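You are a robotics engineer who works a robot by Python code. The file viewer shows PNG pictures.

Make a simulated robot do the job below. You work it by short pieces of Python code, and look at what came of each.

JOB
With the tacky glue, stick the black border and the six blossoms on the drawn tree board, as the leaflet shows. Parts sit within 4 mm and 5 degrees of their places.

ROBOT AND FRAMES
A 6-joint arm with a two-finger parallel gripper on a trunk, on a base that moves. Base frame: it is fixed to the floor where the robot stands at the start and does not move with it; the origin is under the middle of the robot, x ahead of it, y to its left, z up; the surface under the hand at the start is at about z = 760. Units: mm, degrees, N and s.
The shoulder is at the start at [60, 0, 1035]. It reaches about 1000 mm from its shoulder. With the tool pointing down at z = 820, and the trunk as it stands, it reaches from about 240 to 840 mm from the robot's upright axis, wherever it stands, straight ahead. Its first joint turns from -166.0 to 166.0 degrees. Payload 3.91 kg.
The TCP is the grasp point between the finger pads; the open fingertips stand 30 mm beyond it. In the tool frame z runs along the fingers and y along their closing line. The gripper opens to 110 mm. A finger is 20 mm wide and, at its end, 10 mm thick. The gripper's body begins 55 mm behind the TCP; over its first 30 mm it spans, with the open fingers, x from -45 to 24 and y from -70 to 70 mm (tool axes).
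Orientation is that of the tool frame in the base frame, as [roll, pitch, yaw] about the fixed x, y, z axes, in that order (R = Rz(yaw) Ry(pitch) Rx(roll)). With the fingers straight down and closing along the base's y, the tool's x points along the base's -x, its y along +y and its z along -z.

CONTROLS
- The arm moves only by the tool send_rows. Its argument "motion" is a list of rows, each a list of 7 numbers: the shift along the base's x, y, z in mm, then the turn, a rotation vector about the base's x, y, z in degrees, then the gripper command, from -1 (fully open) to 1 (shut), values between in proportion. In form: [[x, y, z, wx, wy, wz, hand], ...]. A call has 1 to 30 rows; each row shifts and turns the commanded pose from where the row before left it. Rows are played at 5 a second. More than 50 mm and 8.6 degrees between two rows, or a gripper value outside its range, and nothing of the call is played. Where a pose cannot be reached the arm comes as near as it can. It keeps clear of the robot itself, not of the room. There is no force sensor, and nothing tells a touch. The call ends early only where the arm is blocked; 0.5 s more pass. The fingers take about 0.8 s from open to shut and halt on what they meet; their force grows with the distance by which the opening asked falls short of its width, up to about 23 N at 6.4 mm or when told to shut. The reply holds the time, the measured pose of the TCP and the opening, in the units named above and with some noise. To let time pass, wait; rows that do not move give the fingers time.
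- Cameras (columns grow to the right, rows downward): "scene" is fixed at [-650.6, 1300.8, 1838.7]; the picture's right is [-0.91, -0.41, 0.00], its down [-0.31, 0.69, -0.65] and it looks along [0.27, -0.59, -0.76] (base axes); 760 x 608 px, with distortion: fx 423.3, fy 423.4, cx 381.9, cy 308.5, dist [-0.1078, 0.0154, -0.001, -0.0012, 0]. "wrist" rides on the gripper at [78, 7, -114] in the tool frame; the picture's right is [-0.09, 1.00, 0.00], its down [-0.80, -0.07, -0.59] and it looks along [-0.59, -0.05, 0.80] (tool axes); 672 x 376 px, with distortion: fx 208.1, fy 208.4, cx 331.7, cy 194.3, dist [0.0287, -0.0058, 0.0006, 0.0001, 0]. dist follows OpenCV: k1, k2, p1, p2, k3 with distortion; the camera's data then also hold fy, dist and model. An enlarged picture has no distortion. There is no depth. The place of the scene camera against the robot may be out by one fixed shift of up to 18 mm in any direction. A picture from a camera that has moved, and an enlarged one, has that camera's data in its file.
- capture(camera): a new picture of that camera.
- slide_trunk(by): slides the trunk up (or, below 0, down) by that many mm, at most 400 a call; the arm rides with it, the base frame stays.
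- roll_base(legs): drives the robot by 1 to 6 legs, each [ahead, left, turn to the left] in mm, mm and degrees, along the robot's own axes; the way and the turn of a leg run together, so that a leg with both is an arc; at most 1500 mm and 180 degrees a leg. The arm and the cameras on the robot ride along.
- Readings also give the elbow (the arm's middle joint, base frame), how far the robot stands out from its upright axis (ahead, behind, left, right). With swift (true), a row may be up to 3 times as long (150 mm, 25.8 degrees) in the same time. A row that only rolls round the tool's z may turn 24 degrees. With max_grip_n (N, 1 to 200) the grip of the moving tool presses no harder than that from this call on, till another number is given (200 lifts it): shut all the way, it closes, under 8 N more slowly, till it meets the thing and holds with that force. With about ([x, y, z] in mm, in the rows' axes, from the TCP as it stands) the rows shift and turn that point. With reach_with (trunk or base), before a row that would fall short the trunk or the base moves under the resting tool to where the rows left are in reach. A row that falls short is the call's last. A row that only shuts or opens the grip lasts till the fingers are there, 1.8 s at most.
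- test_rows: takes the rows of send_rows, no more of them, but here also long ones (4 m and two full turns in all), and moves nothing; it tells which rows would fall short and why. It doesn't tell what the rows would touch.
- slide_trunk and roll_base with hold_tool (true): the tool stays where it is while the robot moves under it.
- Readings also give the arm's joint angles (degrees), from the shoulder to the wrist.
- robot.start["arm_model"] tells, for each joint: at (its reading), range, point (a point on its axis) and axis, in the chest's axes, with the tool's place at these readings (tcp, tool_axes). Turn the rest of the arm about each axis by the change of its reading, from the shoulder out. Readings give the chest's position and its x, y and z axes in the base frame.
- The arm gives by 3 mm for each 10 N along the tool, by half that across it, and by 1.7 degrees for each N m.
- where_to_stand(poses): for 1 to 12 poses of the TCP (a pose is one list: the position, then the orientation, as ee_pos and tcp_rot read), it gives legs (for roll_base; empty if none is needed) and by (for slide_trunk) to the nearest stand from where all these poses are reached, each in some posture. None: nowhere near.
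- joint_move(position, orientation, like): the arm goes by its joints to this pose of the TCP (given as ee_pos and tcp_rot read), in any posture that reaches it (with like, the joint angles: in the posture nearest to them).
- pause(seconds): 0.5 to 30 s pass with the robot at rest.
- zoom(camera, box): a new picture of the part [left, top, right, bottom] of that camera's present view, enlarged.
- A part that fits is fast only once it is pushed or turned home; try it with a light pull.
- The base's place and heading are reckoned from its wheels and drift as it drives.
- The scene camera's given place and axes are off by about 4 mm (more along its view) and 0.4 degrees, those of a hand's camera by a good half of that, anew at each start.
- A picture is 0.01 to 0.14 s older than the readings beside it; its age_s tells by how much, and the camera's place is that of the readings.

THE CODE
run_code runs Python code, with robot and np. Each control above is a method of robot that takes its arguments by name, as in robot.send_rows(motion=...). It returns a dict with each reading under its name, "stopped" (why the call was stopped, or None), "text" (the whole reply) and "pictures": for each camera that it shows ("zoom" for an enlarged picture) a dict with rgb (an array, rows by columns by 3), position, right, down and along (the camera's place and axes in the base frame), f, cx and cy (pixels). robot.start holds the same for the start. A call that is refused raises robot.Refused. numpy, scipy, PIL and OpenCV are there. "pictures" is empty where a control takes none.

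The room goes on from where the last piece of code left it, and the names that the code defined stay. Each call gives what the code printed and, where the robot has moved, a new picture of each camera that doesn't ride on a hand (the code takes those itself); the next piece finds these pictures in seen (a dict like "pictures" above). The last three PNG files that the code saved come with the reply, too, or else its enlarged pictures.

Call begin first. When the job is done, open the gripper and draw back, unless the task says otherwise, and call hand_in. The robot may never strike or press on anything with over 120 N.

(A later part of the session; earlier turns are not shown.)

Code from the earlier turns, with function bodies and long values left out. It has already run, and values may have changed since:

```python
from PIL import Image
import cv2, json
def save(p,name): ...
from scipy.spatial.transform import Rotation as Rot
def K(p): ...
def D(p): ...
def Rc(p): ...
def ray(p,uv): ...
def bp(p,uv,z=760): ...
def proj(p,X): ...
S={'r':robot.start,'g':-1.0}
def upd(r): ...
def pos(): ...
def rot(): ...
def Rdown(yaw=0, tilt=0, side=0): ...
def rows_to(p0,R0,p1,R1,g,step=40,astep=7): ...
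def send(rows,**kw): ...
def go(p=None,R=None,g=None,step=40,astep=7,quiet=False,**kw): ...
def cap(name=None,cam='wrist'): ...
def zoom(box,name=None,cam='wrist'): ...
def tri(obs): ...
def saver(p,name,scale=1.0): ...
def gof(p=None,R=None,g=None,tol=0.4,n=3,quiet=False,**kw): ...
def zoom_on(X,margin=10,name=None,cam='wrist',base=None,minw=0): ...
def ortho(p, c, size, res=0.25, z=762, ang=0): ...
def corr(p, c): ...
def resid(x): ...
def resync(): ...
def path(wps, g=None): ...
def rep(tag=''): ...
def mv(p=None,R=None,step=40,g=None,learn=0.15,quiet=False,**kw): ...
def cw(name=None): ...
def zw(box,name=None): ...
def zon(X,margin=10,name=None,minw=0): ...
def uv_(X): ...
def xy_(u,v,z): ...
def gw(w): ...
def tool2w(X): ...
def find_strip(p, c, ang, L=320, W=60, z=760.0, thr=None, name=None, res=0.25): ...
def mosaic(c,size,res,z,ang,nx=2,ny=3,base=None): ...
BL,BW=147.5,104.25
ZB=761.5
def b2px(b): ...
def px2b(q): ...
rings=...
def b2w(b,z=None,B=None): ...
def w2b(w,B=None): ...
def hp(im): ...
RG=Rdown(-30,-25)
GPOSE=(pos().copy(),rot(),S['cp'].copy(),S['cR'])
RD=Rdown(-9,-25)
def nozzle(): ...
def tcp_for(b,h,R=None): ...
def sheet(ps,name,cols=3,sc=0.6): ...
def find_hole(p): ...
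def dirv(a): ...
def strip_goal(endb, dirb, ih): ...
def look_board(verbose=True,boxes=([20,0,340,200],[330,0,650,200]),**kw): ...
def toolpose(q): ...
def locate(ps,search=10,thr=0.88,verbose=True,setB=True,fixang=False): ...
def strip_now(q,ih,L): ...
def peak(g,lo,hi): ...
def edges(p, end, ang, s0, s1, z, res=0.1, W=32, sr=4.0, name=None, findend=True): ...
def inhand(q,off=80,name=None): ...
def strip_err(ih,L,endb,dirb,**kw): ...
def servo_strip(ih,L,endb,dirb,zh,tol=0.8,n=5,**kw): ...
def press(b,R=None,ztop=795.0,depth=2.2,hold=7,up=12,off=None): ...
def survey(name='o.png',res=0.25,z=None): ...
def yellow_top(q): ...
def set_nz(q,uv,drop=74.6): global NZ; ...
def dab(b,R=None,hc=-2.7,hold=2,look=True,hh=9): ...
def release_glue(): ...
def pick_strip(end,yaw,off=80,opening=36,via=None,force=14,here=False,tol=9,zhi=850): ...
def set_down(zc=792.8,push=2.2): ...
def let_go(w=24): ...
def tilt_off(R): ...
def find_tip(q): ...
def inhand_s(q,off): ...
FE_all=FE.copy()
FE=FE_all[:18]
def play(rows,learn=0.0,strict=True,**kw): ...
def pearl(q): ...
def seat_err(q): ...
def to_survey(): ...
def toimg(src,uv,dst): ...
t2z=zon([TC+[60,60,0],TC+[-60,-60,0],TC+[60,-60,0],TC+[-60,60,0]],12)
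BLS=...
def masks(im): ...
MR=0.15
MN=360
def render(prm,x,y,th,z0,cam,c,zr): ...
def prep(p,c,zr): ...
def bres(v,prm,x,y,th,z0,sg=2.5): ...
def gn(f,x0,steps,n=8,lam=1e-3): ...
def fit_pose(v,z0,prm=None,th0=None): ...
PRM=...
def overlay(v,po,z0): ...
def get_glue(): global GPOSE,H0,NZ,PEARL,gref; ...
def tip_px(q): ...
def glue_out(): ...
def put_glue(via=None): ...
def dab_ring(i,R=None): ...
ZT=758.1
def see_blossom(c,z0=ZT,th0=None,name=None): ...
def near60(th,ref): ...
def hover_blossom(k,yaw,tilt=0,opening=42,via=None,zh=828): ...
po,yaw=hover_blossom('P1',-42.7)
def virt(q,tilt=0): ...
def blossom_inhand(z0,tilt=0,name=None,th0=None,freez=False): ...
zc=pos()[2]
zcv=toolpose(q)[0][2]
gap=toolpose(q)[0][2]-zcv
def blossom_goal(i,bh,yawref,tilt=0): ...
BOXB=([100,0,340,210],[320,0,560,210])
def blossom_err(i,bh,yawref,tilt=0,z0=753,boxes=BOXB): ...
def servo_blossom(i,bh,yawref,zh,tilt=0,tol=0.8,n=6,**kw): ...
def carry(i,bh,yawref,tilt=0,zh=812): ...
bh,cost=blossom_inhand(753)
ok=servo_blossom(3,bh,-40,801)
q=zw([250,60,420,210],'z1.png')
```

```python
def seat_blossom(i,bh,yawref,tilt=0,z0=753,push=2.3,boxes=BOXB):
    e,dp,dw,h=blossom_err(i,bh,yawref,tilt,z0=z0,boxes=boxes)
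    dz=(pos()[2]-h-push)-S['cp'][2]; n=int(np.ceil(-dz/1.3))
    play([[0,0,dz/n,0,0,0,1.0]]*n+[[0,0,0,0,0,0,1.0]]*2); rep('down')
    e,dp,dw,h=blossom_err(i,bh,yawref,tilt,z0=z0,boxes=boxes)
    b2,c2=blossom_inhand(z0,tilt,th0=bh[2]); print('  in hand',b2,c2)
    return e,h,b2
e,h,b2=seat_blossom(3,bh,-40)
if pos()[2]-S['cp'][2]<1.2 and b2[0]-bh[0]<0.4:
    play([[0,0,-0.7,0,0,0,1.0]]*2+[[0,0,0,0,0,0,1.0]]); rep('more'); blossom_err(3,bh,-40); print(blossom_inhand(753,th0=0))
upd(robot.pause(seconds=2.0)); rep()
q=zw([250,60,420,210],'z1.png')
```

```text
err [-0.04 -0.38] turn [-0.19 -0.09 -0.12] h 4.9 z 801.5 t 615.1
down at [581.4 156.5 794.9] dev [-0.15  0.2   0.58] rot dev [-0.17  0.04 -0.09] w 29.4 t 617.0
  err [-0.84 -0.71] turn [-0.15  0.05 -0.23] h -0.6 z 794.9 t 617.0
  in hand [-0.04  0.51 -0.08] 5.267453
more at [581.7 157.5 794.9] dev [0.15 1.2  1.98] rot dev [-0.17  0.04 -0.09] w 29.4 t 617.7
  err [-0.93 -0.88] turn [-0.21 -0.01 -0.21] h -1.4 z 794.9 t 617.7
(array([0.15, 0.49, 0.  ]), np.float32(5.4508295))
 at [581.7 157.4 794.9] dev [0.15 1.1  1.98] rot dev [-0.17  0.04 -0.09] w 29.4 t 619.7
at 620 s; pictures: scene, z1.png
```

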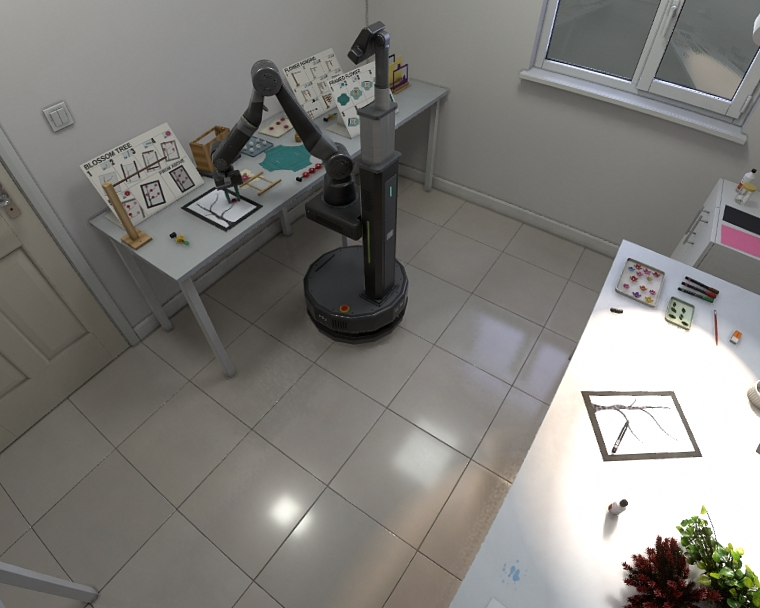

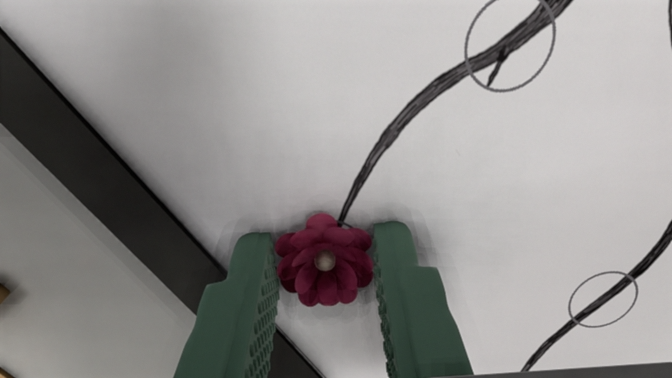

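```python
def free_blossom(w=38):
    d=pos()-S['cp']
    play([[d[0]*0.7,d[1]*0.7,max(0,d[2]-0.5),0,0,0,1.0],[0,0,0,0,0,0,1.0]])
    play([[0,0,0,0,0,0,gw(w)]]); rep('open')
    play([[0,0,5,0,0,0,gw(w)],[0,0,10,0,0,0,gw(w)],[0,0,15,0,0,0,gw(w)]])
def check_blossoms(idx,name='o.png'):
    pb=zon(b2w([[BL,BW],[BL,-BW],[-BL,-BW],[-BL,BW]],ZB),5); locate(pb); out=[]
    for i in idx:
        z0=S['zb']-0.2; po,cost,q,v=see_blossom(b2w(rings[i]),z0)
        print('ring',i,'off',w2b(po[:2])-rings[i],'turn %.1f'%near60(po[2]-S['B'][2]-30,0),'cost %.1f'%cost); out.append(overlay(v,po,z0))
    sheet(out,name,3,1.0)
free_blossom()
print('low view',end=' '); look_board(boxes=BOXB); po,cost,q,v=see_blossom(b2w(rings[3]),S['zb']-0.2); print(w2b(po[:2])-rings[3],near60(po[2]-S['B'][2]-30,0))
def to_survey():
    play(path([(S['cp']+[0,0,40],None,35),(xy_(520,290,940),Rdown(-9,-5),40),(xy_(550,300,1020),Rdown(-9,8),40)],g=-1),learn=0.2); upd(robot.pause(seconds=0.5))
to_survey(); check_blossoms([3]); cw('w.png');
```

```text
open at [580.3 158.  794.1] dev [-1.36  0.93 -0.3 ] rot dev [-0.33  0.17 -0.09] w 38.2 t 621.0
low view board [610.71 210.32 -10.33 759.88] change [ 0.26  1.39 -0.04] n 7 med/max res 0.12 0.14
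[-1.81 -0.17] -0.06773349845776266
board [608.2  210.36 -10.38 760.43] change [-2.51  0.03 -0.06] n 11 med/max res 0.06 0.11
ring 3 off [-0.81 -0.71] turn -0.0 cost 6.0
at 625 s; pictures: scene, o.png, w.png
```

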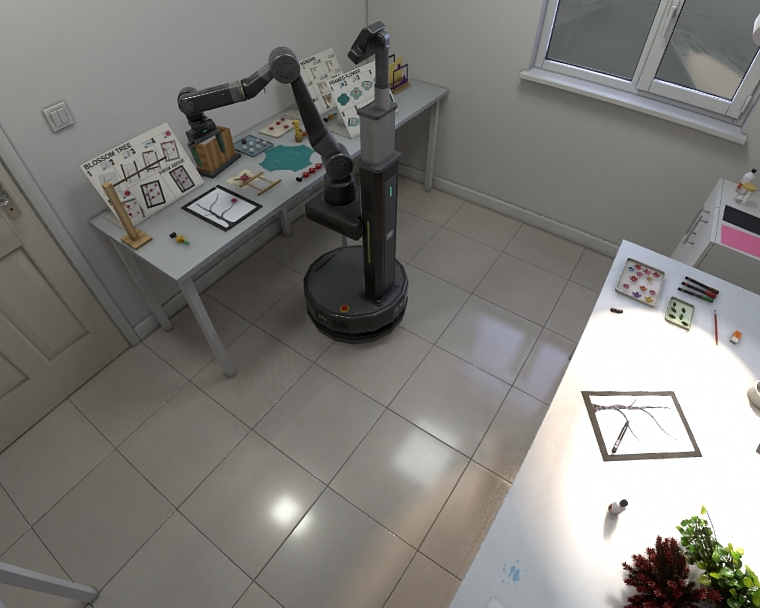

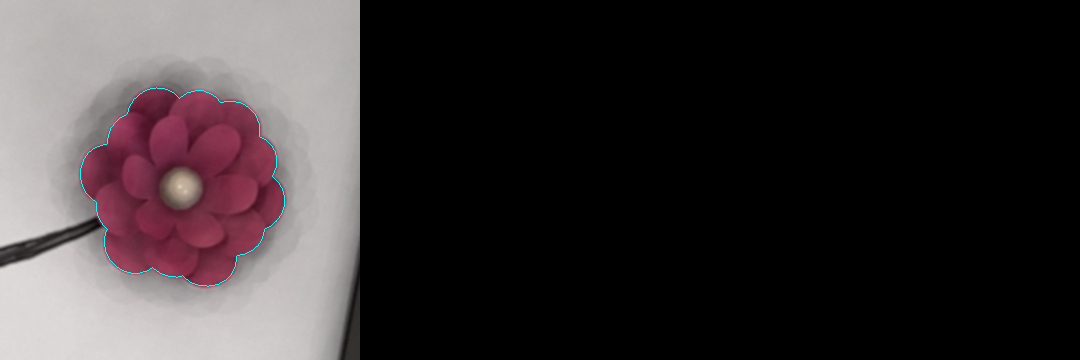

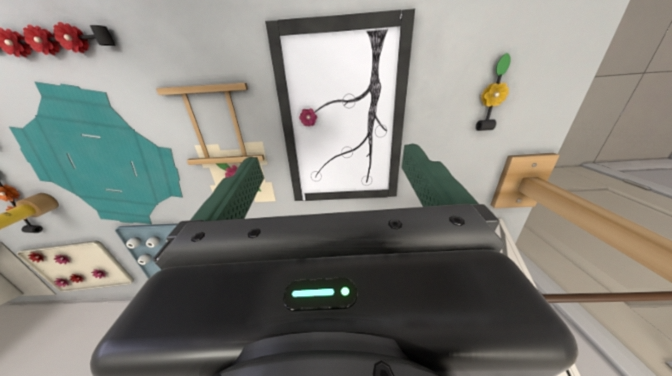

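```python
play(path([(xy_(600,0,1020),Rdown(-15,-12),45)],g=gw(46)),learn=0.2)
def glue_out():
    get_glue()
    play(path([([600,-380,930],RG,30),(b2w([30,-45],890),RD,45)])+[[0,0,0,0,0,0,1.0]],learn=0.2)
    g=zw([300,85,356,135],'z1.png'); look_board(); t=tip_px(g); print(t)
    assert 320<t[0]<345 and 150<t[1]<220
    set_nz(g,t,74.8+0.5*(GPOSE[0][2]-841.3)); return g
def dab_ring(i,R=None):
    R=R or RD
    play(path([(tcp_for(rings[i],35,R),R,35)]))
    q=dab(rings[i],R); save(q,'dab.png'); play([[0,0,14,0,0,0,1.0]]*2); return q
g7b=glue_out()
dab_ring(1)
put_glue(via=[(tcp_for([30,-120],75),RD,40)])
```

```text
tube (array([ 618.56, -432.23]), 22.95) [ 1.11 -1.07]
gripped at [ 618.7 -430.3  839.9] dev [ 0.99  1.17 -1.4 ] rot dev [0.34 0.04 0.03] w 23.5 t 635.4
hole (array([ 617.29, -430.33]), 17.009310150146483, 17.049293518066406)
board [611.49 210.04 -10.37 760.26] change [ 3.29 -0.32  0.01] n 5 med/max res 0.12 0.22
[np.float64(331.0), np.float64(158.5)]
NZ [32.51  0.75 66.61] [ -1.46   1.32 -74.1 ]
dab [ 94.28 -56.17] corr [-0.63  0.86] at [ 95.15 -54.6 ] h -1.3 t 644.5
hole [ 616.52 -430.82] [-0.77 -0.49]
 off [-2.16 -0.71] h 8.9
 off [0.1  0.53] h 6.3
 in? [-0.45  1.47] h -1.9 z 0.9
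 seated (array([-0.41,  1.12]), np.float64(-1.9039566239149508))
at 654 s; pictures: scene, z1.png, dab.png, seat.png
```

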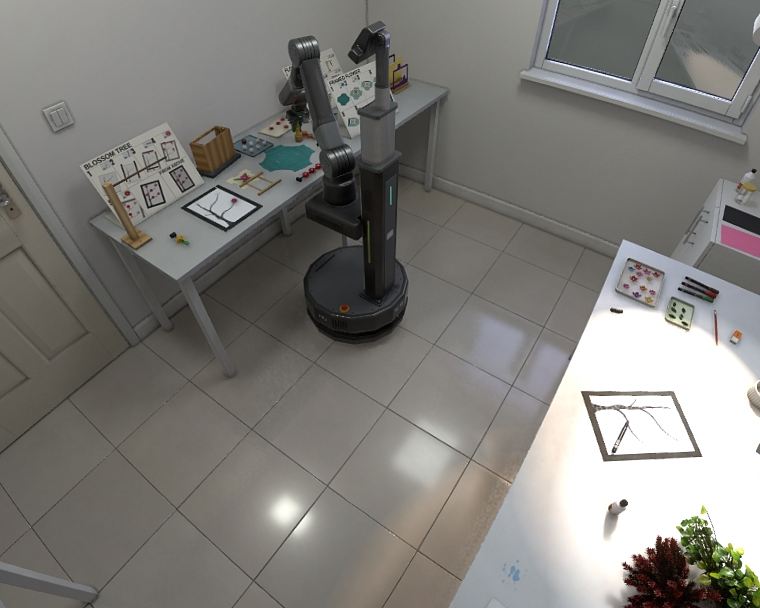

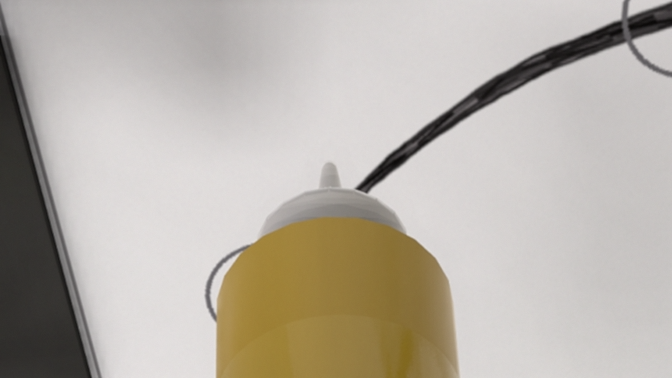

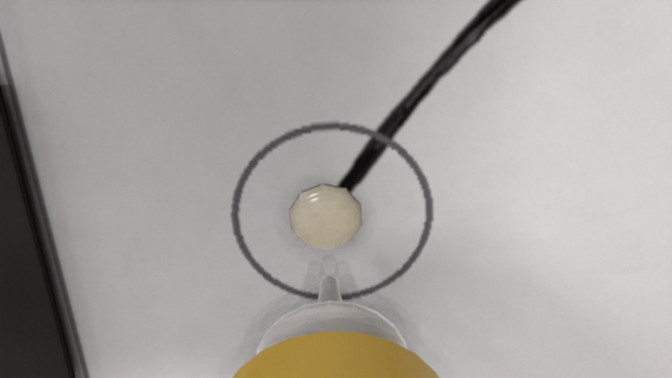

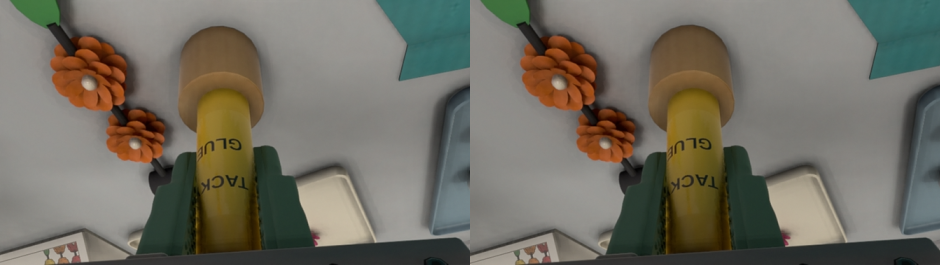

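```python
def grab_blossom(po,yaw,tilt=0,zg=797.0,pre=35):
    R=Rdown(yaw,tilt); off=-R.apply([0,0,23.])-[0,0,23.]
    play(path([(np.r_[po[:2],zg+5]+off,R,11),(np.r_[po[:2],zg]+off,R,2.6)])+[[0,0,0,0,0,0,S['g']]],learn=0.1); rep('round')
    z0=756-(zg-793.8)
    b,c=blossom_inhand(z0,tilt); print('  between fingers',b,c)
    if c>30 or abs(b[1])>4 or abs(b[0])>5: raise Exception('not centred')
    d=Rot.from_euler('z',yaw,degrees=True).apply([0,b[1]-0.4,0]) if abs(b[1]-0.4)>1.2 else np.zeros(3)
    play([[d[0]*0.8,d[1]*0.8,0,0,0,0,gw(pre)],[0,0,0,0,0,0,gw(pre)]])
    play([[0,0,0,0,0,0,1.0]],max_grip_n=4); play([[0,0,0,0,0,0,1.0]]*2); rep('shut')
    play([[0,0,5,0,0,0,1.0]]*2+[[0,0,15,0,0,0,1.0]]*2); rep('up')
    q=zw([290,120,370,195]); c_=(Rdown(0,tilt).apply([0,0,23.]))[:2]; v=prep(virt(q,tilt),c_,z0+10)
    if not 27<S['r']['width']<31.5: raise Exception('grip')
    return z0+off[2]*0
release_glue()
po,yaw=hover_blossom('P2',-50.6)
z0=grab_blossom(po,yaw)
bh,cost=blossom_inhand(z0,name='b.png',freez=True); print(bh,cost)
assert cost<20
carry(1,bh,-40)
print(blossom_inhand(z0,name='b.png')); look_board(boxes=BOXB)
ok=servo_blossom(1,bh,-40,801,z0=z0); print(ok)
q=zw([250,60,420,210],'z1.png'); zoom([150,130,270,226],'z2.png',cam='scene');
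```

```text
blossom [ 821.42 -476.17    9.43] cost 7.6 moved [ 3.26 -3.46] tool [ 818.32 -473.23  825.78]
round at [ 821.8 -475.   797.1] dev [0.34 1.05 0.09] rot dev [ 0.06 -0.07  0.07] w 47.0 t 660.1
  between fingers [-2.    0.11 -0.07] 7.1526194
shut at [ 821.8 -475.7  797.3] dev [0.34 0.35 0.29] rot dev [-0.02 -0.13  0.07] w 28.9 t 662.7
up at [ 822.6 -475.1  836.5] dev [ 1.14  0.95 -0.51] rot dev [-0.02 -0.13  0.07] w 28.9 t 663.9
 free z [ -0.12   0.42   0.34 750.6 ] 5.4723682
[-1.27  0.55  0.34] 12.210428
 at [693.6 137.2 813.9] dev [-0.61  0.49  1.52] rot dev [-0.11 -0.01 -0.15] w 28.9 t 669.8
(array([-1.31,  0.56,  0.45]), np.float32(11.483582))
board [609.85 208.52 -10.14 760.73] change [-1.29 -1.54  0.23] n 3 med/max res 0.07 0.07
  err [0.8  0.21] turn [ 0.04 -0.06 -0.38] h 17.5 z 813.9 t 669.8
  err [-0.65 -0.54] turn [-0.02  0.13 -0.09] h 6.0 z 802.6 t 670.6
  err [0.27 0.76] turn [-0.08  0.14 -0.17] h 4.8 z 802.9 t 671.2
  err [-0.14  0.2 ] turn [0.03 0.11 0.05] h 5.3 z 801.5 t 671.9
True
at 672 s; pictures: scene, b.png, z1.png, z2.png
```

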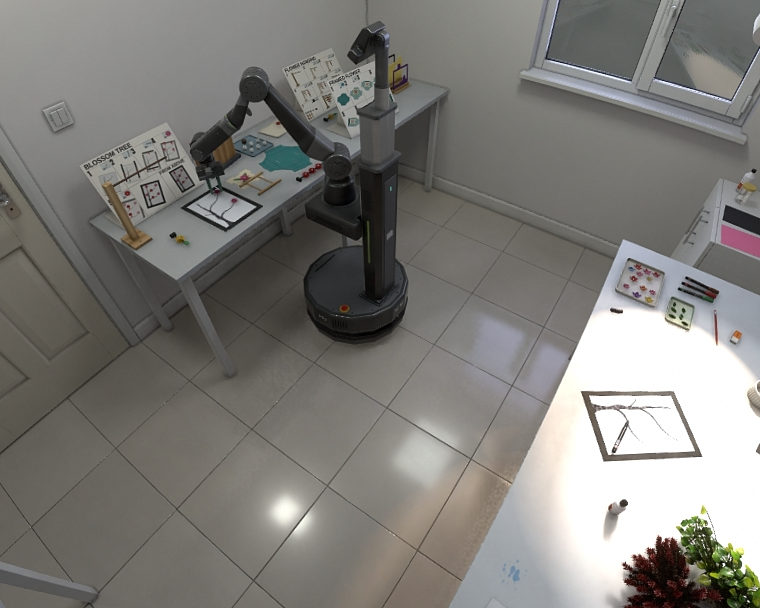

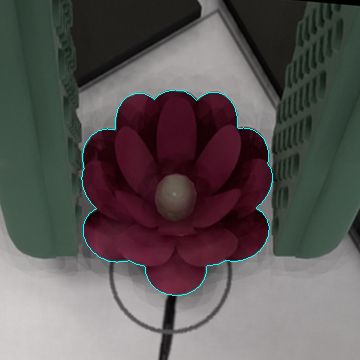

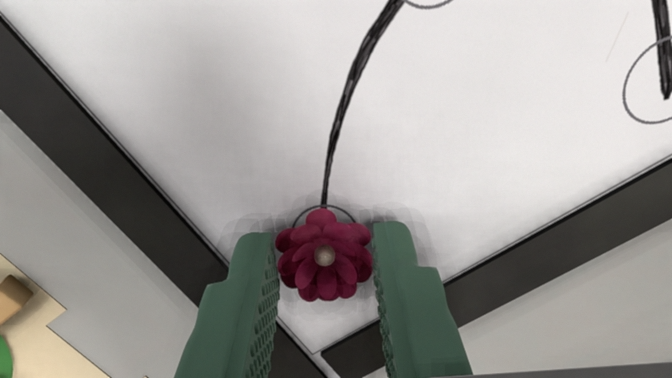

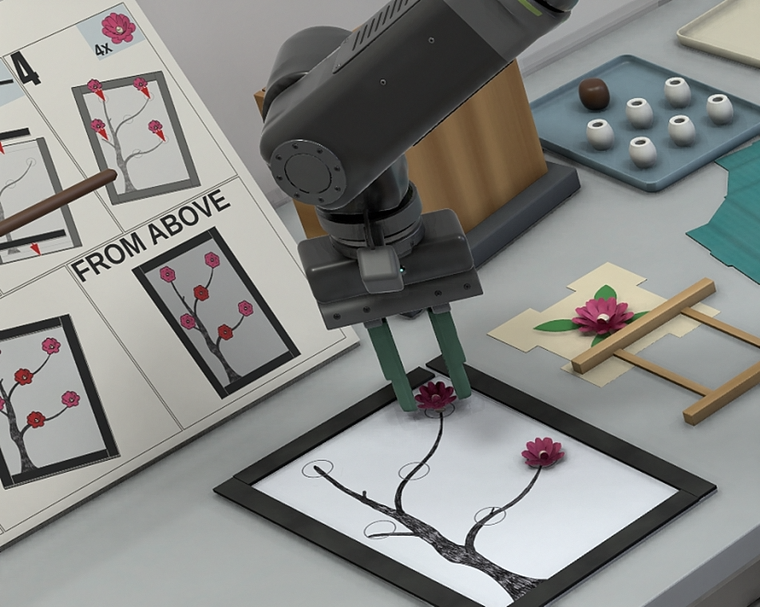

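```python
def press_blossom(i,bh,yawref,z0,tilt=0,boxes=BOXB):
    e,h,b2=seat_blossom(i,bh,yawref,tilt,z0=z0,push=2.6,boxes=boxes)
    for k in range(4):
        if pos()[2]-S['cp'][2]>1.7 or b2[0]-bh[0]>0.5: break
        play([[0,0,-0.6,0,0,0,1.0]]*2+[[0,0,0,0,0,0,1.0]]); rep('more'); blossom_err(i,bh,yawref,tilt,z0=z0,boxes=boxes); b2,c=blossom_inhand(z0,tilt,th0=bh[2]); print('  in hand',b2,c)
    upd(robot.pause(seconds=2.5)); rep('held')
    return blossom_err(i,bh,yawref,tilt,z0=z0,boxes=boxes)
z0=751.7; bh,_=blossom_inhand(z0)
e=press_blossom(1,bh,-40,z0)
if np.linalg.norm(e[0])<2.5:
    free_blossom(); to_survey(); check_blossoms([3,1])
```

```text
err [ 0.22 -0.04] turn [0.03 0.11 0.09] h 4.1 z 801.5 t 671.9
down at [693.4 136.6 796.4] dev [-0.21  0.14  1.62] rot dev [-0.11 -0.01 -0.2 ] w 28.9 t 673.4
  err [-0.04 -0.32] turn [-0.07  0.15 -0.42] h -1.6 z 796.4 t 673.4
  in hand [-0.75  0.49  0.23] 5.6548004
more at [693.4 136.7 796.1] dev [-0.21  0.24  2.52] rot dev [-0.11 -0.01 -0.2 ] w 28.9 t 674.2
  err [-0.26 -0.16] turn [-0.09  0.12 -0.6 ] h -2.1 z 796.1 t 674.2
  in hand [-0.65  0.48  0.03] 5.5150404
held at [693.4 136.9 796.1] dev [-0.21  0.44  2.52] rot dev [-0.11 -0.01 -0.2 ] w 28.9 t 676.7
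  err [-0.36 -0.12] turn [-0.09  0.11 -0.66] h -2.1 z 796.1 t 676.7
open at [694.1 138.1 795.3] dev [ 0.64  1.33 -0.3 ] rot dev [-0.19  0.06 -0.2 ] w 38.0 t 678.0
board [609.34 211.09 -10.31 760.37] change [-0.11  3.61 -1.09] n 10 med/max res 0.15 0.34
ring 3 off [-0.73 -0.67] turn -0.1 cost 6.0
ring 1 off [ 0.19 -0.24] turn 0.0 cost 6.7
at 683 s; pictures: scene, o.png
```

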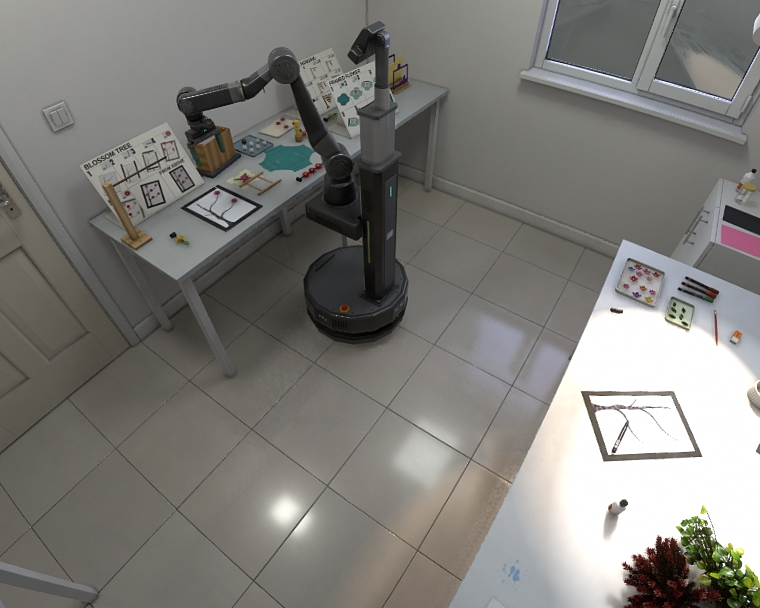

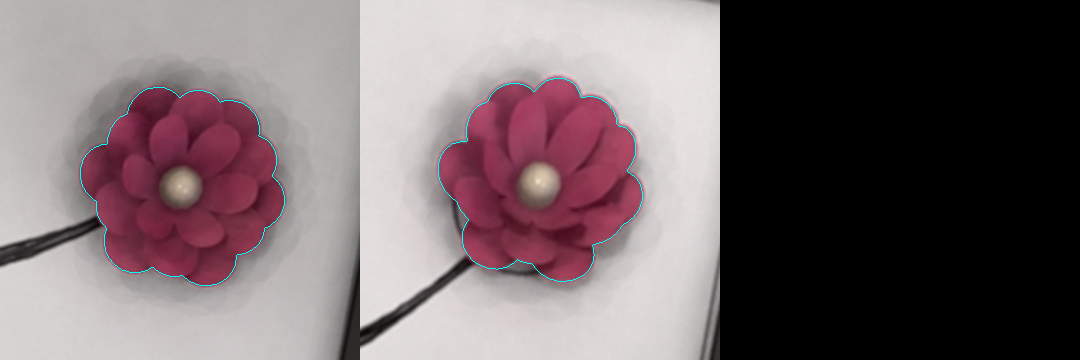

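```python
def glue_ring(i,R=None,back=None):
    play(path([(xy_(600,0,1020),Rdown(-15,-12),45)],g=gw(46)),learn=0.2)
    get_glue()
    play(path([([600,-380,930],RG,30),(b2w([-50,40],895),RD,45)])+[[0,0,0,0,0,0,1.0]],learn=0.2)
    g=zw([300,85,356,135]); look_board(); t=tip_px(g); print(t)
    if not(320<t[0]<345 and 145<t[1]<220): save(g,'bad.png'); raise Exception('tip')
    set_nz(g,t,74.8+0.5*(GPOSE[0][2]-841.3))
    dab_ring(i,R)
    put_glue(via=(back or [])+[(tcp_for([0,0],60),RD,35),(tcp_for([20,-120],80),RD,45)])
glue_ring(2)
```

```text
tube (array([ 616.82, -429.84]), 22.95) [-0.63  1.31]
gripped at [ 616.  -429.2  841.5] dev [ 0.03 -0.11  0.2 ] rot dev [-0.24  0.14 -0.13] w 23.2 t 693.0
hole (array([ 616.88, -431.06]), 16.971286010742187, 17.058351516723633)
board [608.88 211.77 -10.41 762.84] change [-0.47  0.68 -0.1 ] n 8 med/max res 0.27 9.19
[np.float64(333.5), np.float64(187.5)]
NZ [28.88  0.63 69.17] [  2.96   0.36 -74.9 ]
dab [13.74 67.68] corr [ 0.67 -1.25] at [12.32 66.81] h -2.3 t 702.9
hole [ 616.69 -430.16] [-0.19  0.9 ]
 off [-0.04 -0.27] h 9.2
 in? [ 0.61 -0.2 ] h 2.6 z 1.9
 seated (array([ 0.61, -1.  ]), np.float64(2.0735177495350854))
at 713 s; pictures: scene, dab.png, seat.png
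```

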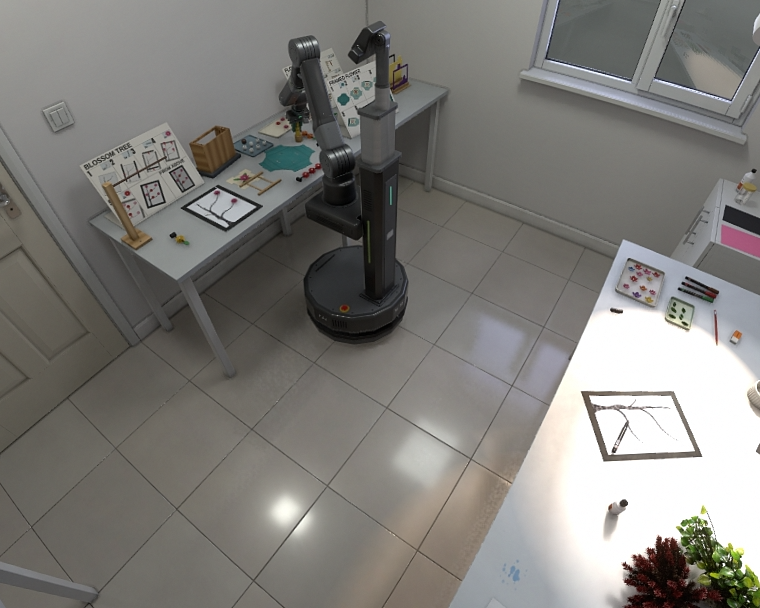

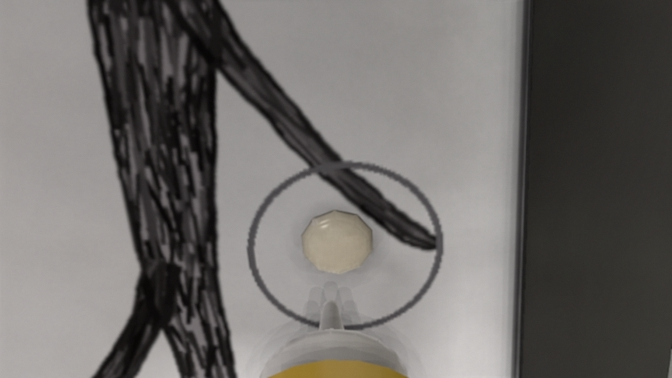

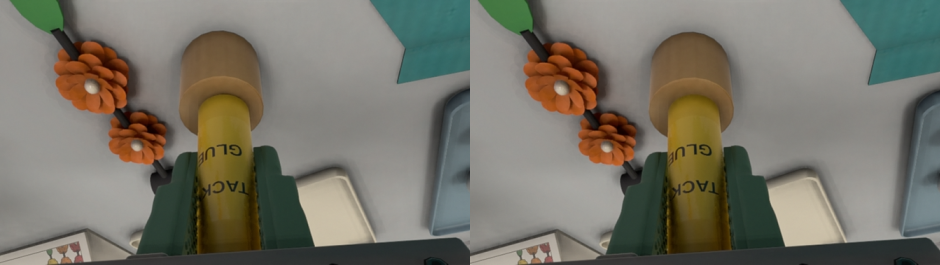

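```python
def set_features(covered):
    global FE
    FE=FE_all[[i for i in range(14) if i not in covered]]
set_features([1,3,2])
def inhand_z(z0,tilt=0):
    q=zw([290,120,370,195]); c=(Rdown(0,tilt).apply([0,0,23.]))[:2]; v=prep(virt(q,tilt),c,z0+10); po,cost=fit_pose(v,z0)
    x,c2=gn(lambda x:bres(v,PRM,*x),np.r_[po,z0],np.array([.2,.2,1.5,1.0]),8)
    z=0.35*z0+0.65*(x[3]+1.1); bh,cost=blossom_inhand(z,tilt,name='b.png'); print('in hand',bh,'z0 %.1f (free %.1f)'%(z,x[3]),cost); return bh,z,cost
release_glue()
BLS['P3']=xy_(837.5,-378.5,770)
po,yaw=hover_blossom('P3',-29.4,opening=39)
z0=grab_blossom(po,yaw)
bh,z0,cost=inhand_z(z0)
assert cost<20
xy,yw=blossom_goal(2,bh,-100); c=S['cp']
play(path([([c[0],c[1],900],None,30),(xy_(740,-150,900),None,40),(xy_(570,70,885),Rdown(-70),40),([*xy,850],Rdown(yw),40),([*xy,812],None,20)])+[[0,0,0,0,0,0,1.0]],learn=0.2); rep(); print(S['r']['joint angles'])
BOXW=([60,40,340,230],[320,40,600,230])
look_board(boxes=BOXW)
ok=servo_blossom(2,bh,-100,801,z0=z0,boxes=BOXW); print(ok)
q=zw([250,60,420,210],'z1.png'); zoom([130,130,270,242],'z2.png',cam='scene');
```

```text
blossom [ 758.46 -524.47   30.8 ] cost 10.0 moved [ 2.14 -2.32] tool [ 757.78 -522.74  827.65]
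round at [ 759.  -525.2  796.7] dev [ 0.48 -0.66 -0.27] rot dev [ 0.12  0.03 -0.  ] w 44.4 t 719.0
  between fingers [-1.78 -0.34  0.02] 6.0840034
shut at [ 759.5 -524.4  796.6] dev [ 0.98  0.14 -0.37] rot dev [ 0.04  0.08 -0.  ] w 29.1 t 721.9
up at [ 757.7 -524.2  838.2] dev [-0.82  0.34  1.23] rot dev [ 0.04  0.08 -0.  ] w 29.1 t 723.2
in hand [-1.93  0.49  0.31] z0 752.5 (free 751.3) 7.7794847
 at [634.8 273.6 811.9] dev [-0.94 -0.31 -0.08] rot dev [-0.05  0.17  0.1 ] w 29.1 t 729.5
[-56.9, 47.5, 0.0, 72.3, 0.1, 60.3, 147.0]
board [609.73 210.5  -10.34 759.28] change [-1.34 -1.19  0.07] n 4 med/max res 0.17 0.34
  err [0.45 0.64] turn [-0.18  0.2  -0.03] h 16.6 z 811.9 t 729.5
  err [ 0.7  -0.23] turn [-0.16  0.13  0.02] h 5.9 z 801.6 t 730.1
True
at 730 s; pictures: scene, b.png, z1.png, z2.png
```

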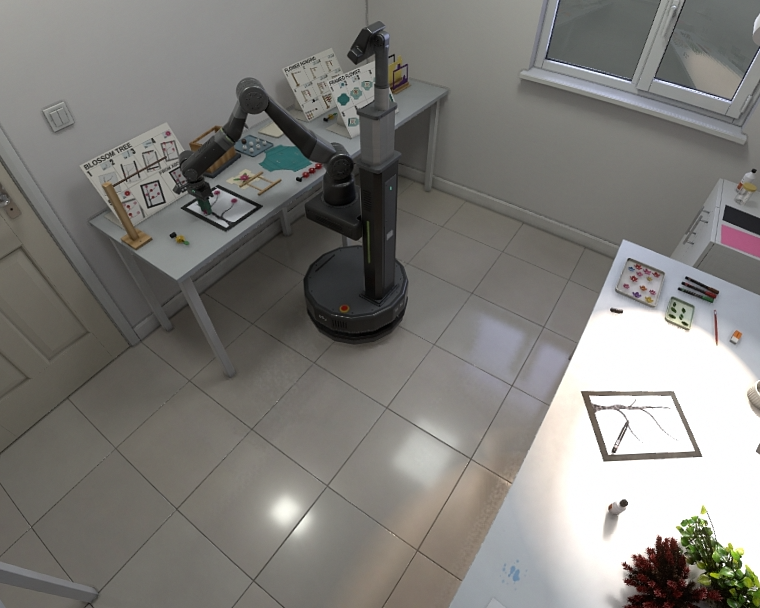

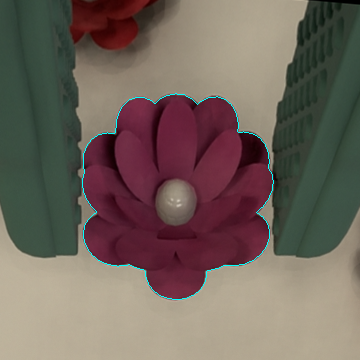

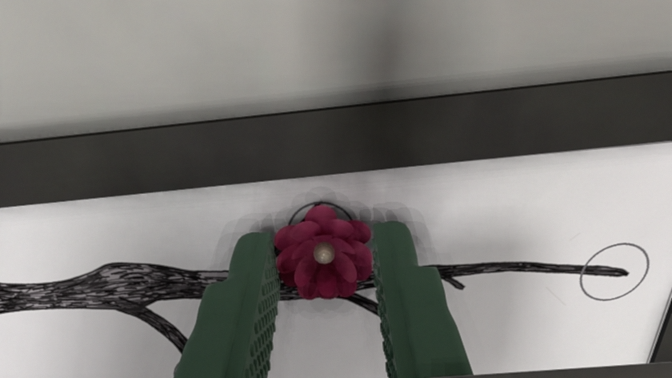

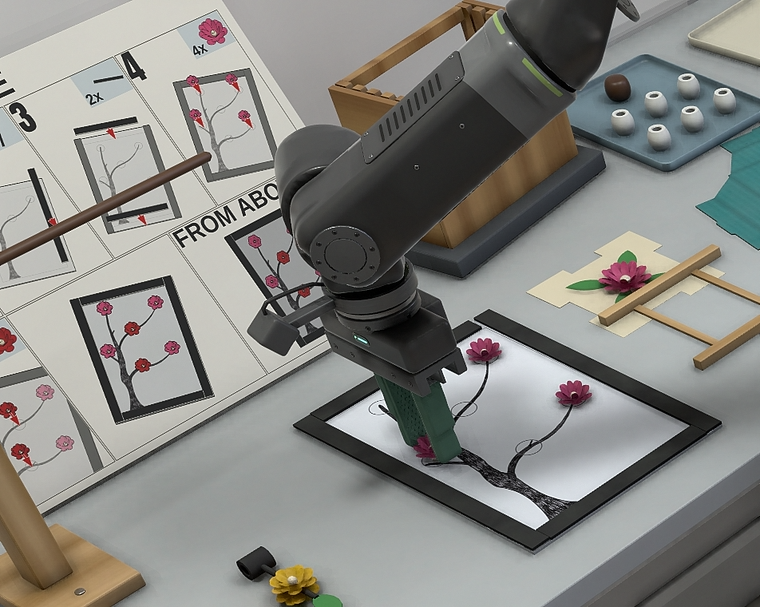

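```python
e=press_blossom(2,bh,-100,z0,boxes=BOXW)
if np.linalg.norm(e[0])<2.5:
    free_blossom()
    play(path([(S['cp']+[-15,-25,20],None,35)]))
    to_survey(); check_blossoms([3,1,2])
for k in ('P4','R1','R2'):
    v=prep(t2z,BLS[k],769); po,c=fit_pose(v,759); print(k,uv_(np.r_[po[:2],0]),po[2]%60,c)
```

```text
err [ 0.7  -0.22] turn [-0.16  0.13  0.02] h 6.0 z 801.6 t 730.1
down at [635.6 273.9 796.7] dev [0.42 0.54 3.67] rot dev [0.05 0.15 0.07] w 29.1 t 732.0
  err [-0.06  0.82] turn [-0.03  0.2  -0.03] h 0.3 z 796.7 t 732.0
  in hand [-1.83  0.45  0.36] 11.570036
held at [635.6 273.5 796.2] dev [0.42 0.14 3.17] rot dev [-0.05  0.17  0.07] w 29.1 t 734.5
  err [0.07 0.45] turn [-0.08  0.2  -0.04] h -0.3 z 796.2 t 734.5
open at [634.7 274.8 797.6] dev [-0.77  1.34  1.9 ] rot dev [-0.05  0.17  0.07] w 38.4 t 735.8
board [608.45 212.32 -10.32 761.14] change [-0.64  2.01 -0.09] n 8 med/max res 0.09 0.17
ring 3 off [-0.81 -0.8 ] turn -0.1 cost 5.9
ring 1 off [ 0.28 -0.42] turn -0.1 cost 6.4
ring 2 off [-0.96 -1.42] turn -0.8 cost 14.3
P4 [ 919.1 -433.1    0. ] 16.40679210043823 3.5076463
R1 [ 906.67 -384.92    0.  ] 58.45476173610919 2.8396485
R2 [ 829.58 -433.89    0.  ] 6.0929341398756565 7.769364
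at 742 s; pictures: scene, o.png
```

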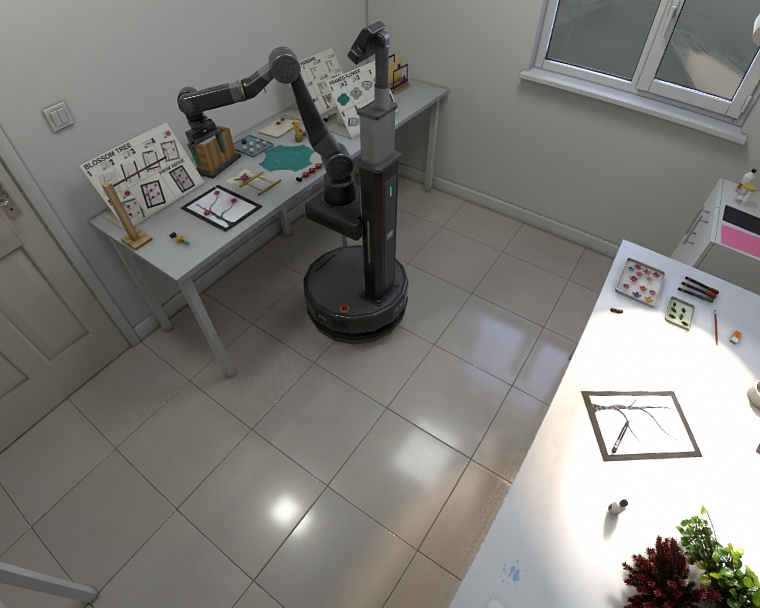

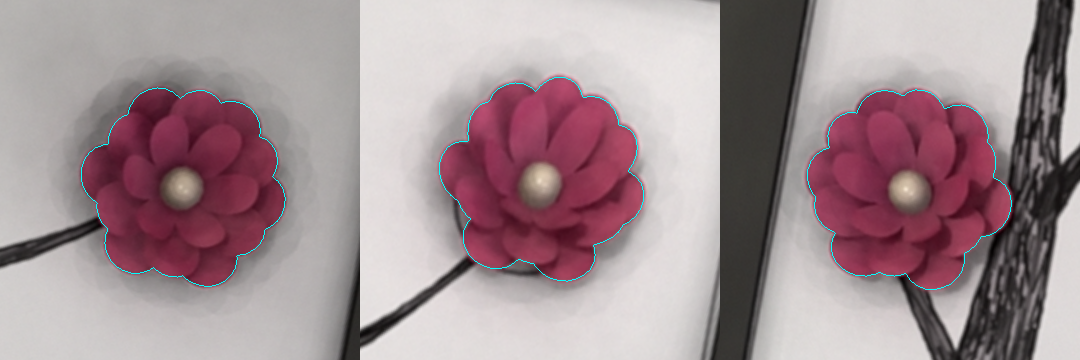

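```python
def render6(x,cam,c,zr,prm=None):
    prm=PRM if prm is None else prm
    img=np.zeros((MN*2,MN*2),np.uint8); t=np.linspace(0,2*np.pi,28,endpoint=False); Rm=Rot.from_rotvec([x[4],x[5],0],degrees=True).as_matrix()
    for L in range(3):
        R1,Z1,w,Zm=prm[4*L:4*L+4]; s=(1+np.cos(t))/2; r=1.0+(R1-1.0)*s; z=2+(Z1-2)*s+Zm*4*s*(1-s); y_=w*np.sin(t)*(1+prm[12]*(s-0.5))
        for j in range(6):
            a=np.radians(x[2]+60*j+(30 if L==1 else 0))
            P=np.c_[r*np.cos(a)-y_*np.sin(a),r*np.sin(a)+y_*np.cos(a),z-2.5]@Rm.T+[x[0],x[1],x[3]+2.5]
            Q=cam+(P-cam)*((zr-cam[2])/(P[:,2:3]-cam[2]))
            px=np.c_[(MN-1)/2-(Q[:,1]-c[1])/MR,(MN-1)/2-(Q[:,0]-c[0])/MR]
            cv2.fillPoly(img,[np.round((px*2+0.5)*16).astype(np.int32)],255,cv2.LINE_AA,4)
    return cv2.resize(img,(MN,MN),interpolation=cv2.INTER_AREA).astype(np.float32)/255
def fit6(v,po,z0):
    f=lambda x:cv2.GaussianBlur((render6([x[0],x[1],x[2],z0,x[3],x[4]],v['cam'],v['c'],v['zr'])-v['m'])*~v['occ'],(0,0),2.5)[::4,::4].ravel()
    return gn(f,np.r_[po,0,0],np.array([.2,.2,1.5,2,2]),12)
def check_blossoms(idx,name='o.png',dz=-2.5):
    pb=zon(b2w([[BL,BW],[BL,-BW],[-BL,-BW],[-BL,BW]],ZB),5); locate(pb); out=[]
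    for i in idx:
        z0=S['zb']+dz; po,cost,q,v=see_blossom(b2w(rings[i]),z0); x,c6=fit6(v,po,z0)
        print('ring',i,'off',w2b(po[:2])-rings[i],'turn %.1f'%near60(po[2]-S['B'][2]-30,0),'cost %.1f'%cost,'| with lean',w2b(x[:2])-rings[i],'lean',x[3:],'cost %.1f'%c6); out.append(overlay(v,po,z0))
    sheet(out,name,3,1.0)
check_blossoms([3,1,2])
play(path([(xy_(560,330,900),Rdown(-9,-20),40)]),learn=0.2); upd(robot.pause(seconds=0.5))
check_blossoms([3,1,2],'o2.png')
zoom([195,188,245,228],'z2.png',cam='scene');
```

```text
board [608.46 212.29 -10.33 761.12] change [ 0.01 -0.04 -0.01] n 8 med/max res 0.08 0.16
ring 3 off [-0.49 -1.05] turn -0.1 cost 8.6 | with lean [-0.29 -1.22] lean [-1.63 -1.34] cost 7.3
ring 1 off [ 1.31 -0.67] turn -0.1 cost 7.8 | with lean [ 1.44 -0.7 ] lean [-0.5  -0.99] cost 6.8
ring 2 off [-0.45 -0.9 ] turn -0.8 cost 18.3 | with lean [-0.31 -0.66] lean [ 1.78 -1.64] cost 15.6
board [612.16 210.78 -10.29 760.46] change [ 3.69 -1.5   0.04] n 5 med/max res 0.15 0.28
ring 3 off [-1.15 -0.65] turn -0.3 cost 12.4 | with lean [-1.02 -0.81] lean [-1.63 -0.95] cost 8.5
ring 1 off [ 0.07 -0.28] turn -0.2 cost 8.2 | with lean [ 0.16 -0.33] lean [-0.61 -0.62] cost 6.3
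ring 2 off [-1.01 -0.65] turn -0.7 cost 16.6 | with lean [-0.82 -0.56] lean [ 0.68 -1.76] cost 12.1
at 744 s; pictures: scene, o.png, o2.png, z2.png
```

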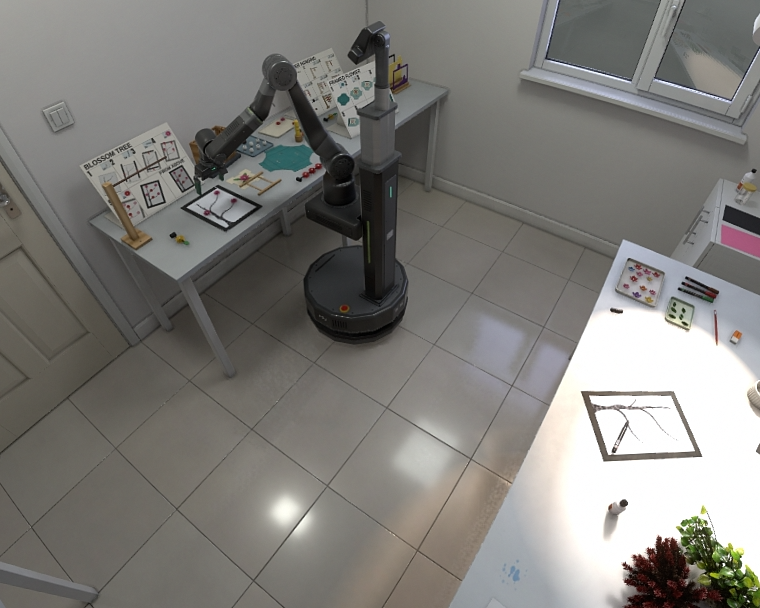

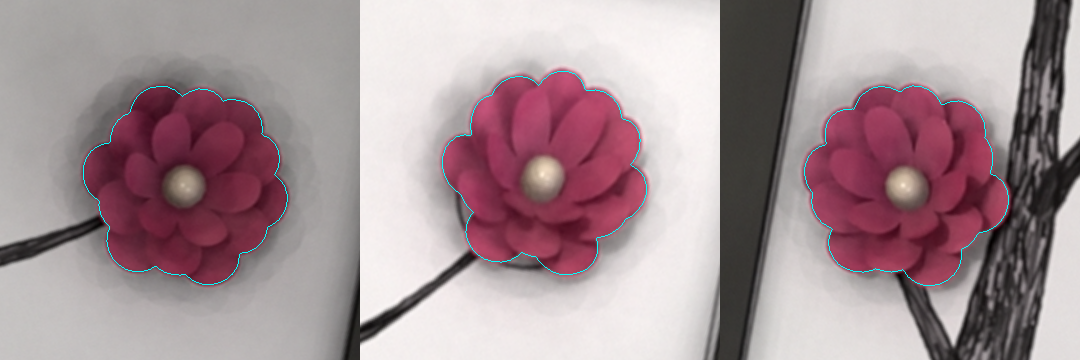

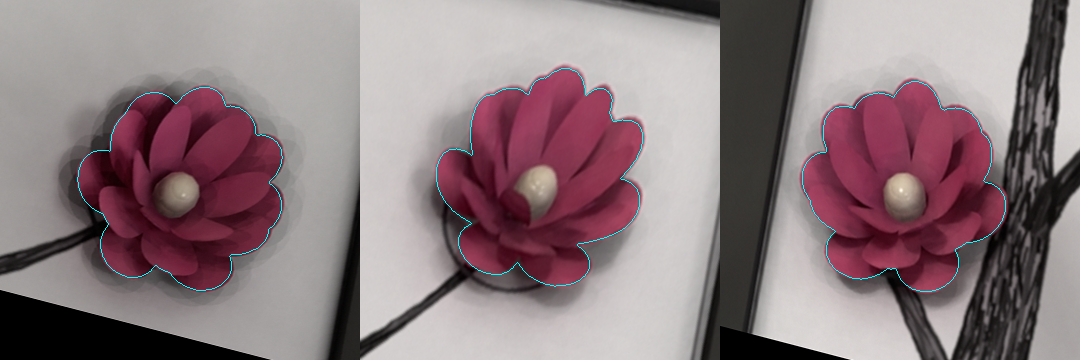

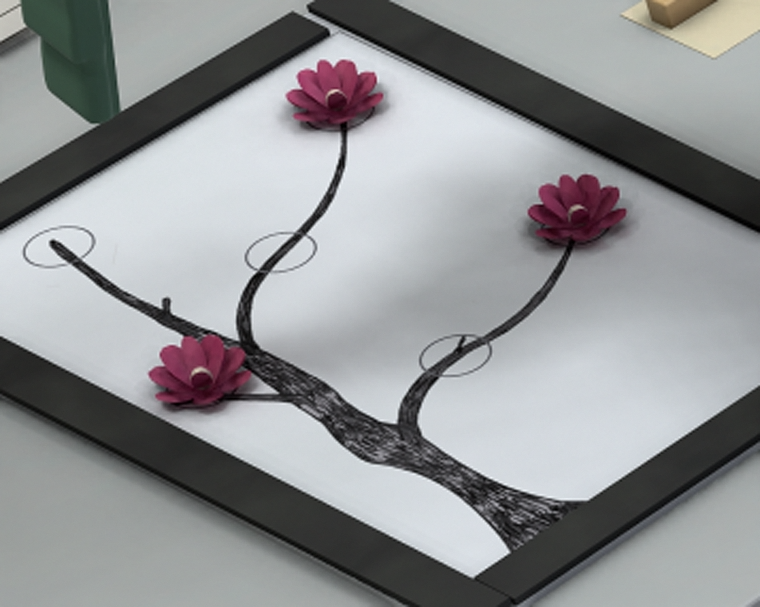

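```python
OB=[]
def collect(idx):
    pb=zon(b2w([[BL,BW],[BL,-BW],[-BL,-BW],[-BL,BW]],ZB),5); locate(pb); 
    for i in idx:
        c=b2w(rings[i]); uv=proj(cw(),np.r_[c,768])
        if not(15<uv[1]<190): continue
        q=zon([np.r_[c,768]],20); v=prep(q,c,768)
        if (v['im'].astype(int).sum(2)[80:280,80:280]==0).mean()>0.01 or v['occ'][80:280,80:280].mean()>0.01: continue
        OB.append(dict(i=i,v=v,B=S['B'].copy(),zb=S['zb'],tan=(w2b(c)-w2b(q['position']))/(q['position'][2]-768)))
collect([3,1,2])
play(path([(xy_(540,290,1000),Rdown(-9,0),40),(xy_(600,310,1075),Rdown(-9,10),40)]),learn=0.2); upd(robot.pause(seconds=0.5)); collect([3,1,2])
play(path([(xy_(690,270,1075),Rdown(-9,15),40)]),learn=0.2); upd(robot.pause(seconds=0.5)); collect([3,1,2])
play(path([(xy_(560,250,1050),Rdown(-9,0),40),(xy_(560,230,900),Rdown(40,-10),40)]),learn=0.2); upd(robot.pause(seconds=0.5)); collect([3,1,2])
A=[];b=[]
for o in OB:
    po,c=fit_pose(o['v'],o['zb']-1,th0=o['B'][2]+30); o['off']=w2b(po[:2],o['B'])-rings[o['i']]; print(o['i'],o['tan'],o['off'],'%.1f'%c)
    for k in (0,1):
        row=np.zeros(7); row[2*[3,1,2].index(o['i'])+k]=1; row[6]=o['tan'][k]; A.append(row); b.append(o['off'][k])
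sol,res_,_,_=np.linalg.lstsq(np.array(A),np.array(b),rcond=None); print(sol,'dz',-1+sol[6],'rms',np.std(np.array(A)@sol-b))
```

```text
board [612.2  210.83 -10.25 760.46] change [0.05 0.05 0.04] n 5 med/max res 0.09 0.17
board [609.86 211.91 -10.33 761.36] change [-2.34  1.08 -0.07] n 8 med/max res 0.09 0.12
board [608.99 212.56 -10.36 761.87] change [-0.87  0.65 -0.03] n 7 med/max res 0.06 0.14
board [609.08 213.48 -10.39 760.19] change [ 0.09  0.93 -0.03] n 6 med/max res 0.21 0.75
1 [ 0.97 -0.35] [-1.34  0.17] 7.0
2 [0.6  0.22] [-1.82 -1.05] 9.4
3 [-0.   -0.13] [-0.27 -0.72] 7.4
1 [ 0.26 -0.13] [ 1.1  -0.34] 7.4
2 [0.07 0.16] [-0.22 -1.  ] 16.3
3 [-0.23 -0.03] [ 0.71 -1.08] 11.3
1 [ 0.03 -0.03] [ 2.2  -0.86] 8.8
2 [-0.16  0.25] [ 0.67 -1.4 ] 17.7
3 [0.22 0.43] [-0.86 -2.54] 6.5
1 [0.71 0.43] [-0.37 -2.23] 4.1
2 [0.36 0.97] [-1.38 -3.48] 19.3
[-0.15 -1.15  2.04 -0.88  0.03 -0.39 -3.34] dz -4.336320549406 rms 0.11728566091108378
at 751 s; pictures: scene, 1230_zoom.png, 1233_zoom.png, 1236_zoom.png
```

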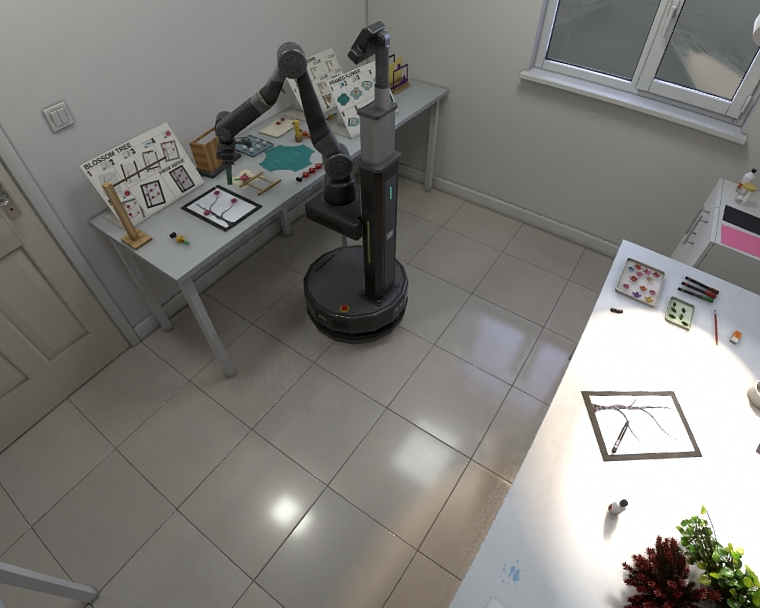

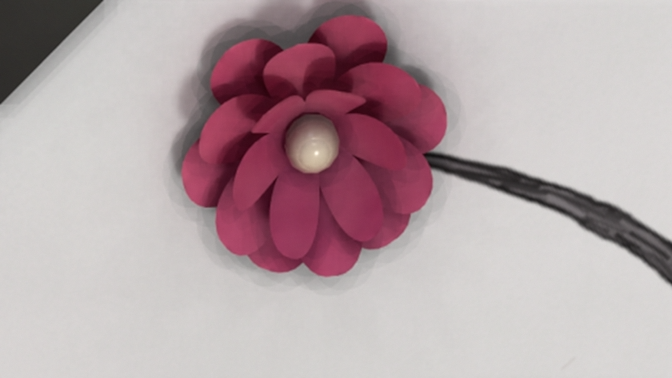

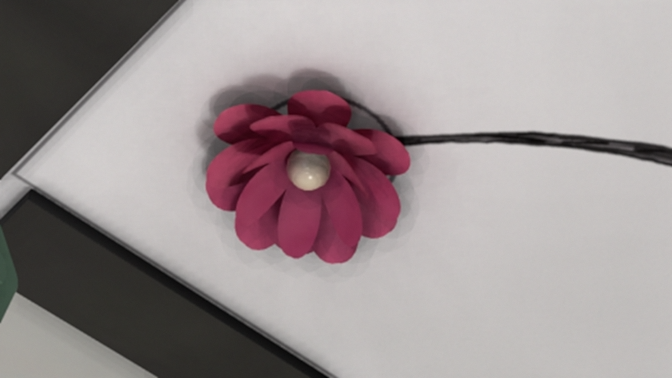

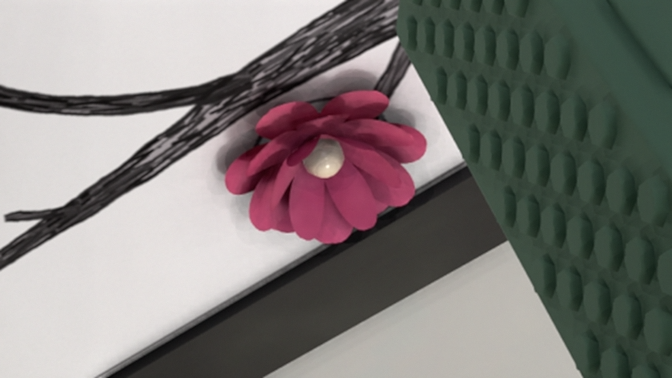

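```python
DZ=-4.34
play(path([(xy_(560,150,980),Rdown(0,-10),40)]),learn=0.2)
glue_ring(0,Rdown(-9,-31),back=[(tcp_for([60,20],45),RD,35)])
```

```text
tube (array([ 615.82, -429.18]), 22.5) [-1.63  1.98]
gripped at [ 613.9 -427.5  841.3] dev [-1.07  0.92  0.  ] rot dev [ 0.2   0.35 -0.  ] w 23.4 t 763.3
hole (array([ 616.15, -429.59]), 16.981496429443357, 17.03221321105957)
board [609.63 211.04 -10.81 763.06] change [ 0.55 -2.45 -0.42] n 8 med/max res 0.47 6.01
[np.float64(514.7261904761905), np.float64(148.5)]
Traceback (most recent call last):
  File "code106", line 4, in <module>
    glue_ring(0,Rdown(-9,-31),back=[(tcp_for([60,20],45),RD,35)])
    ~~~~~~~~~^^^^^^^^^^^^^^^^^^^^^^^^^^^^^^^^^^^^^^^^^^^^^^^^^^^^
  File "code101", line 7, in glue_ring
    if not(320<t[0]<345 and 145<t[1]<220): save(g,'bad.png'); raise Exception('tip')
                                                              ^^^^^^^^^^^^^^^^^^^^^^
Exception: tip
at 770 s; pictures: scene, bad.png
```

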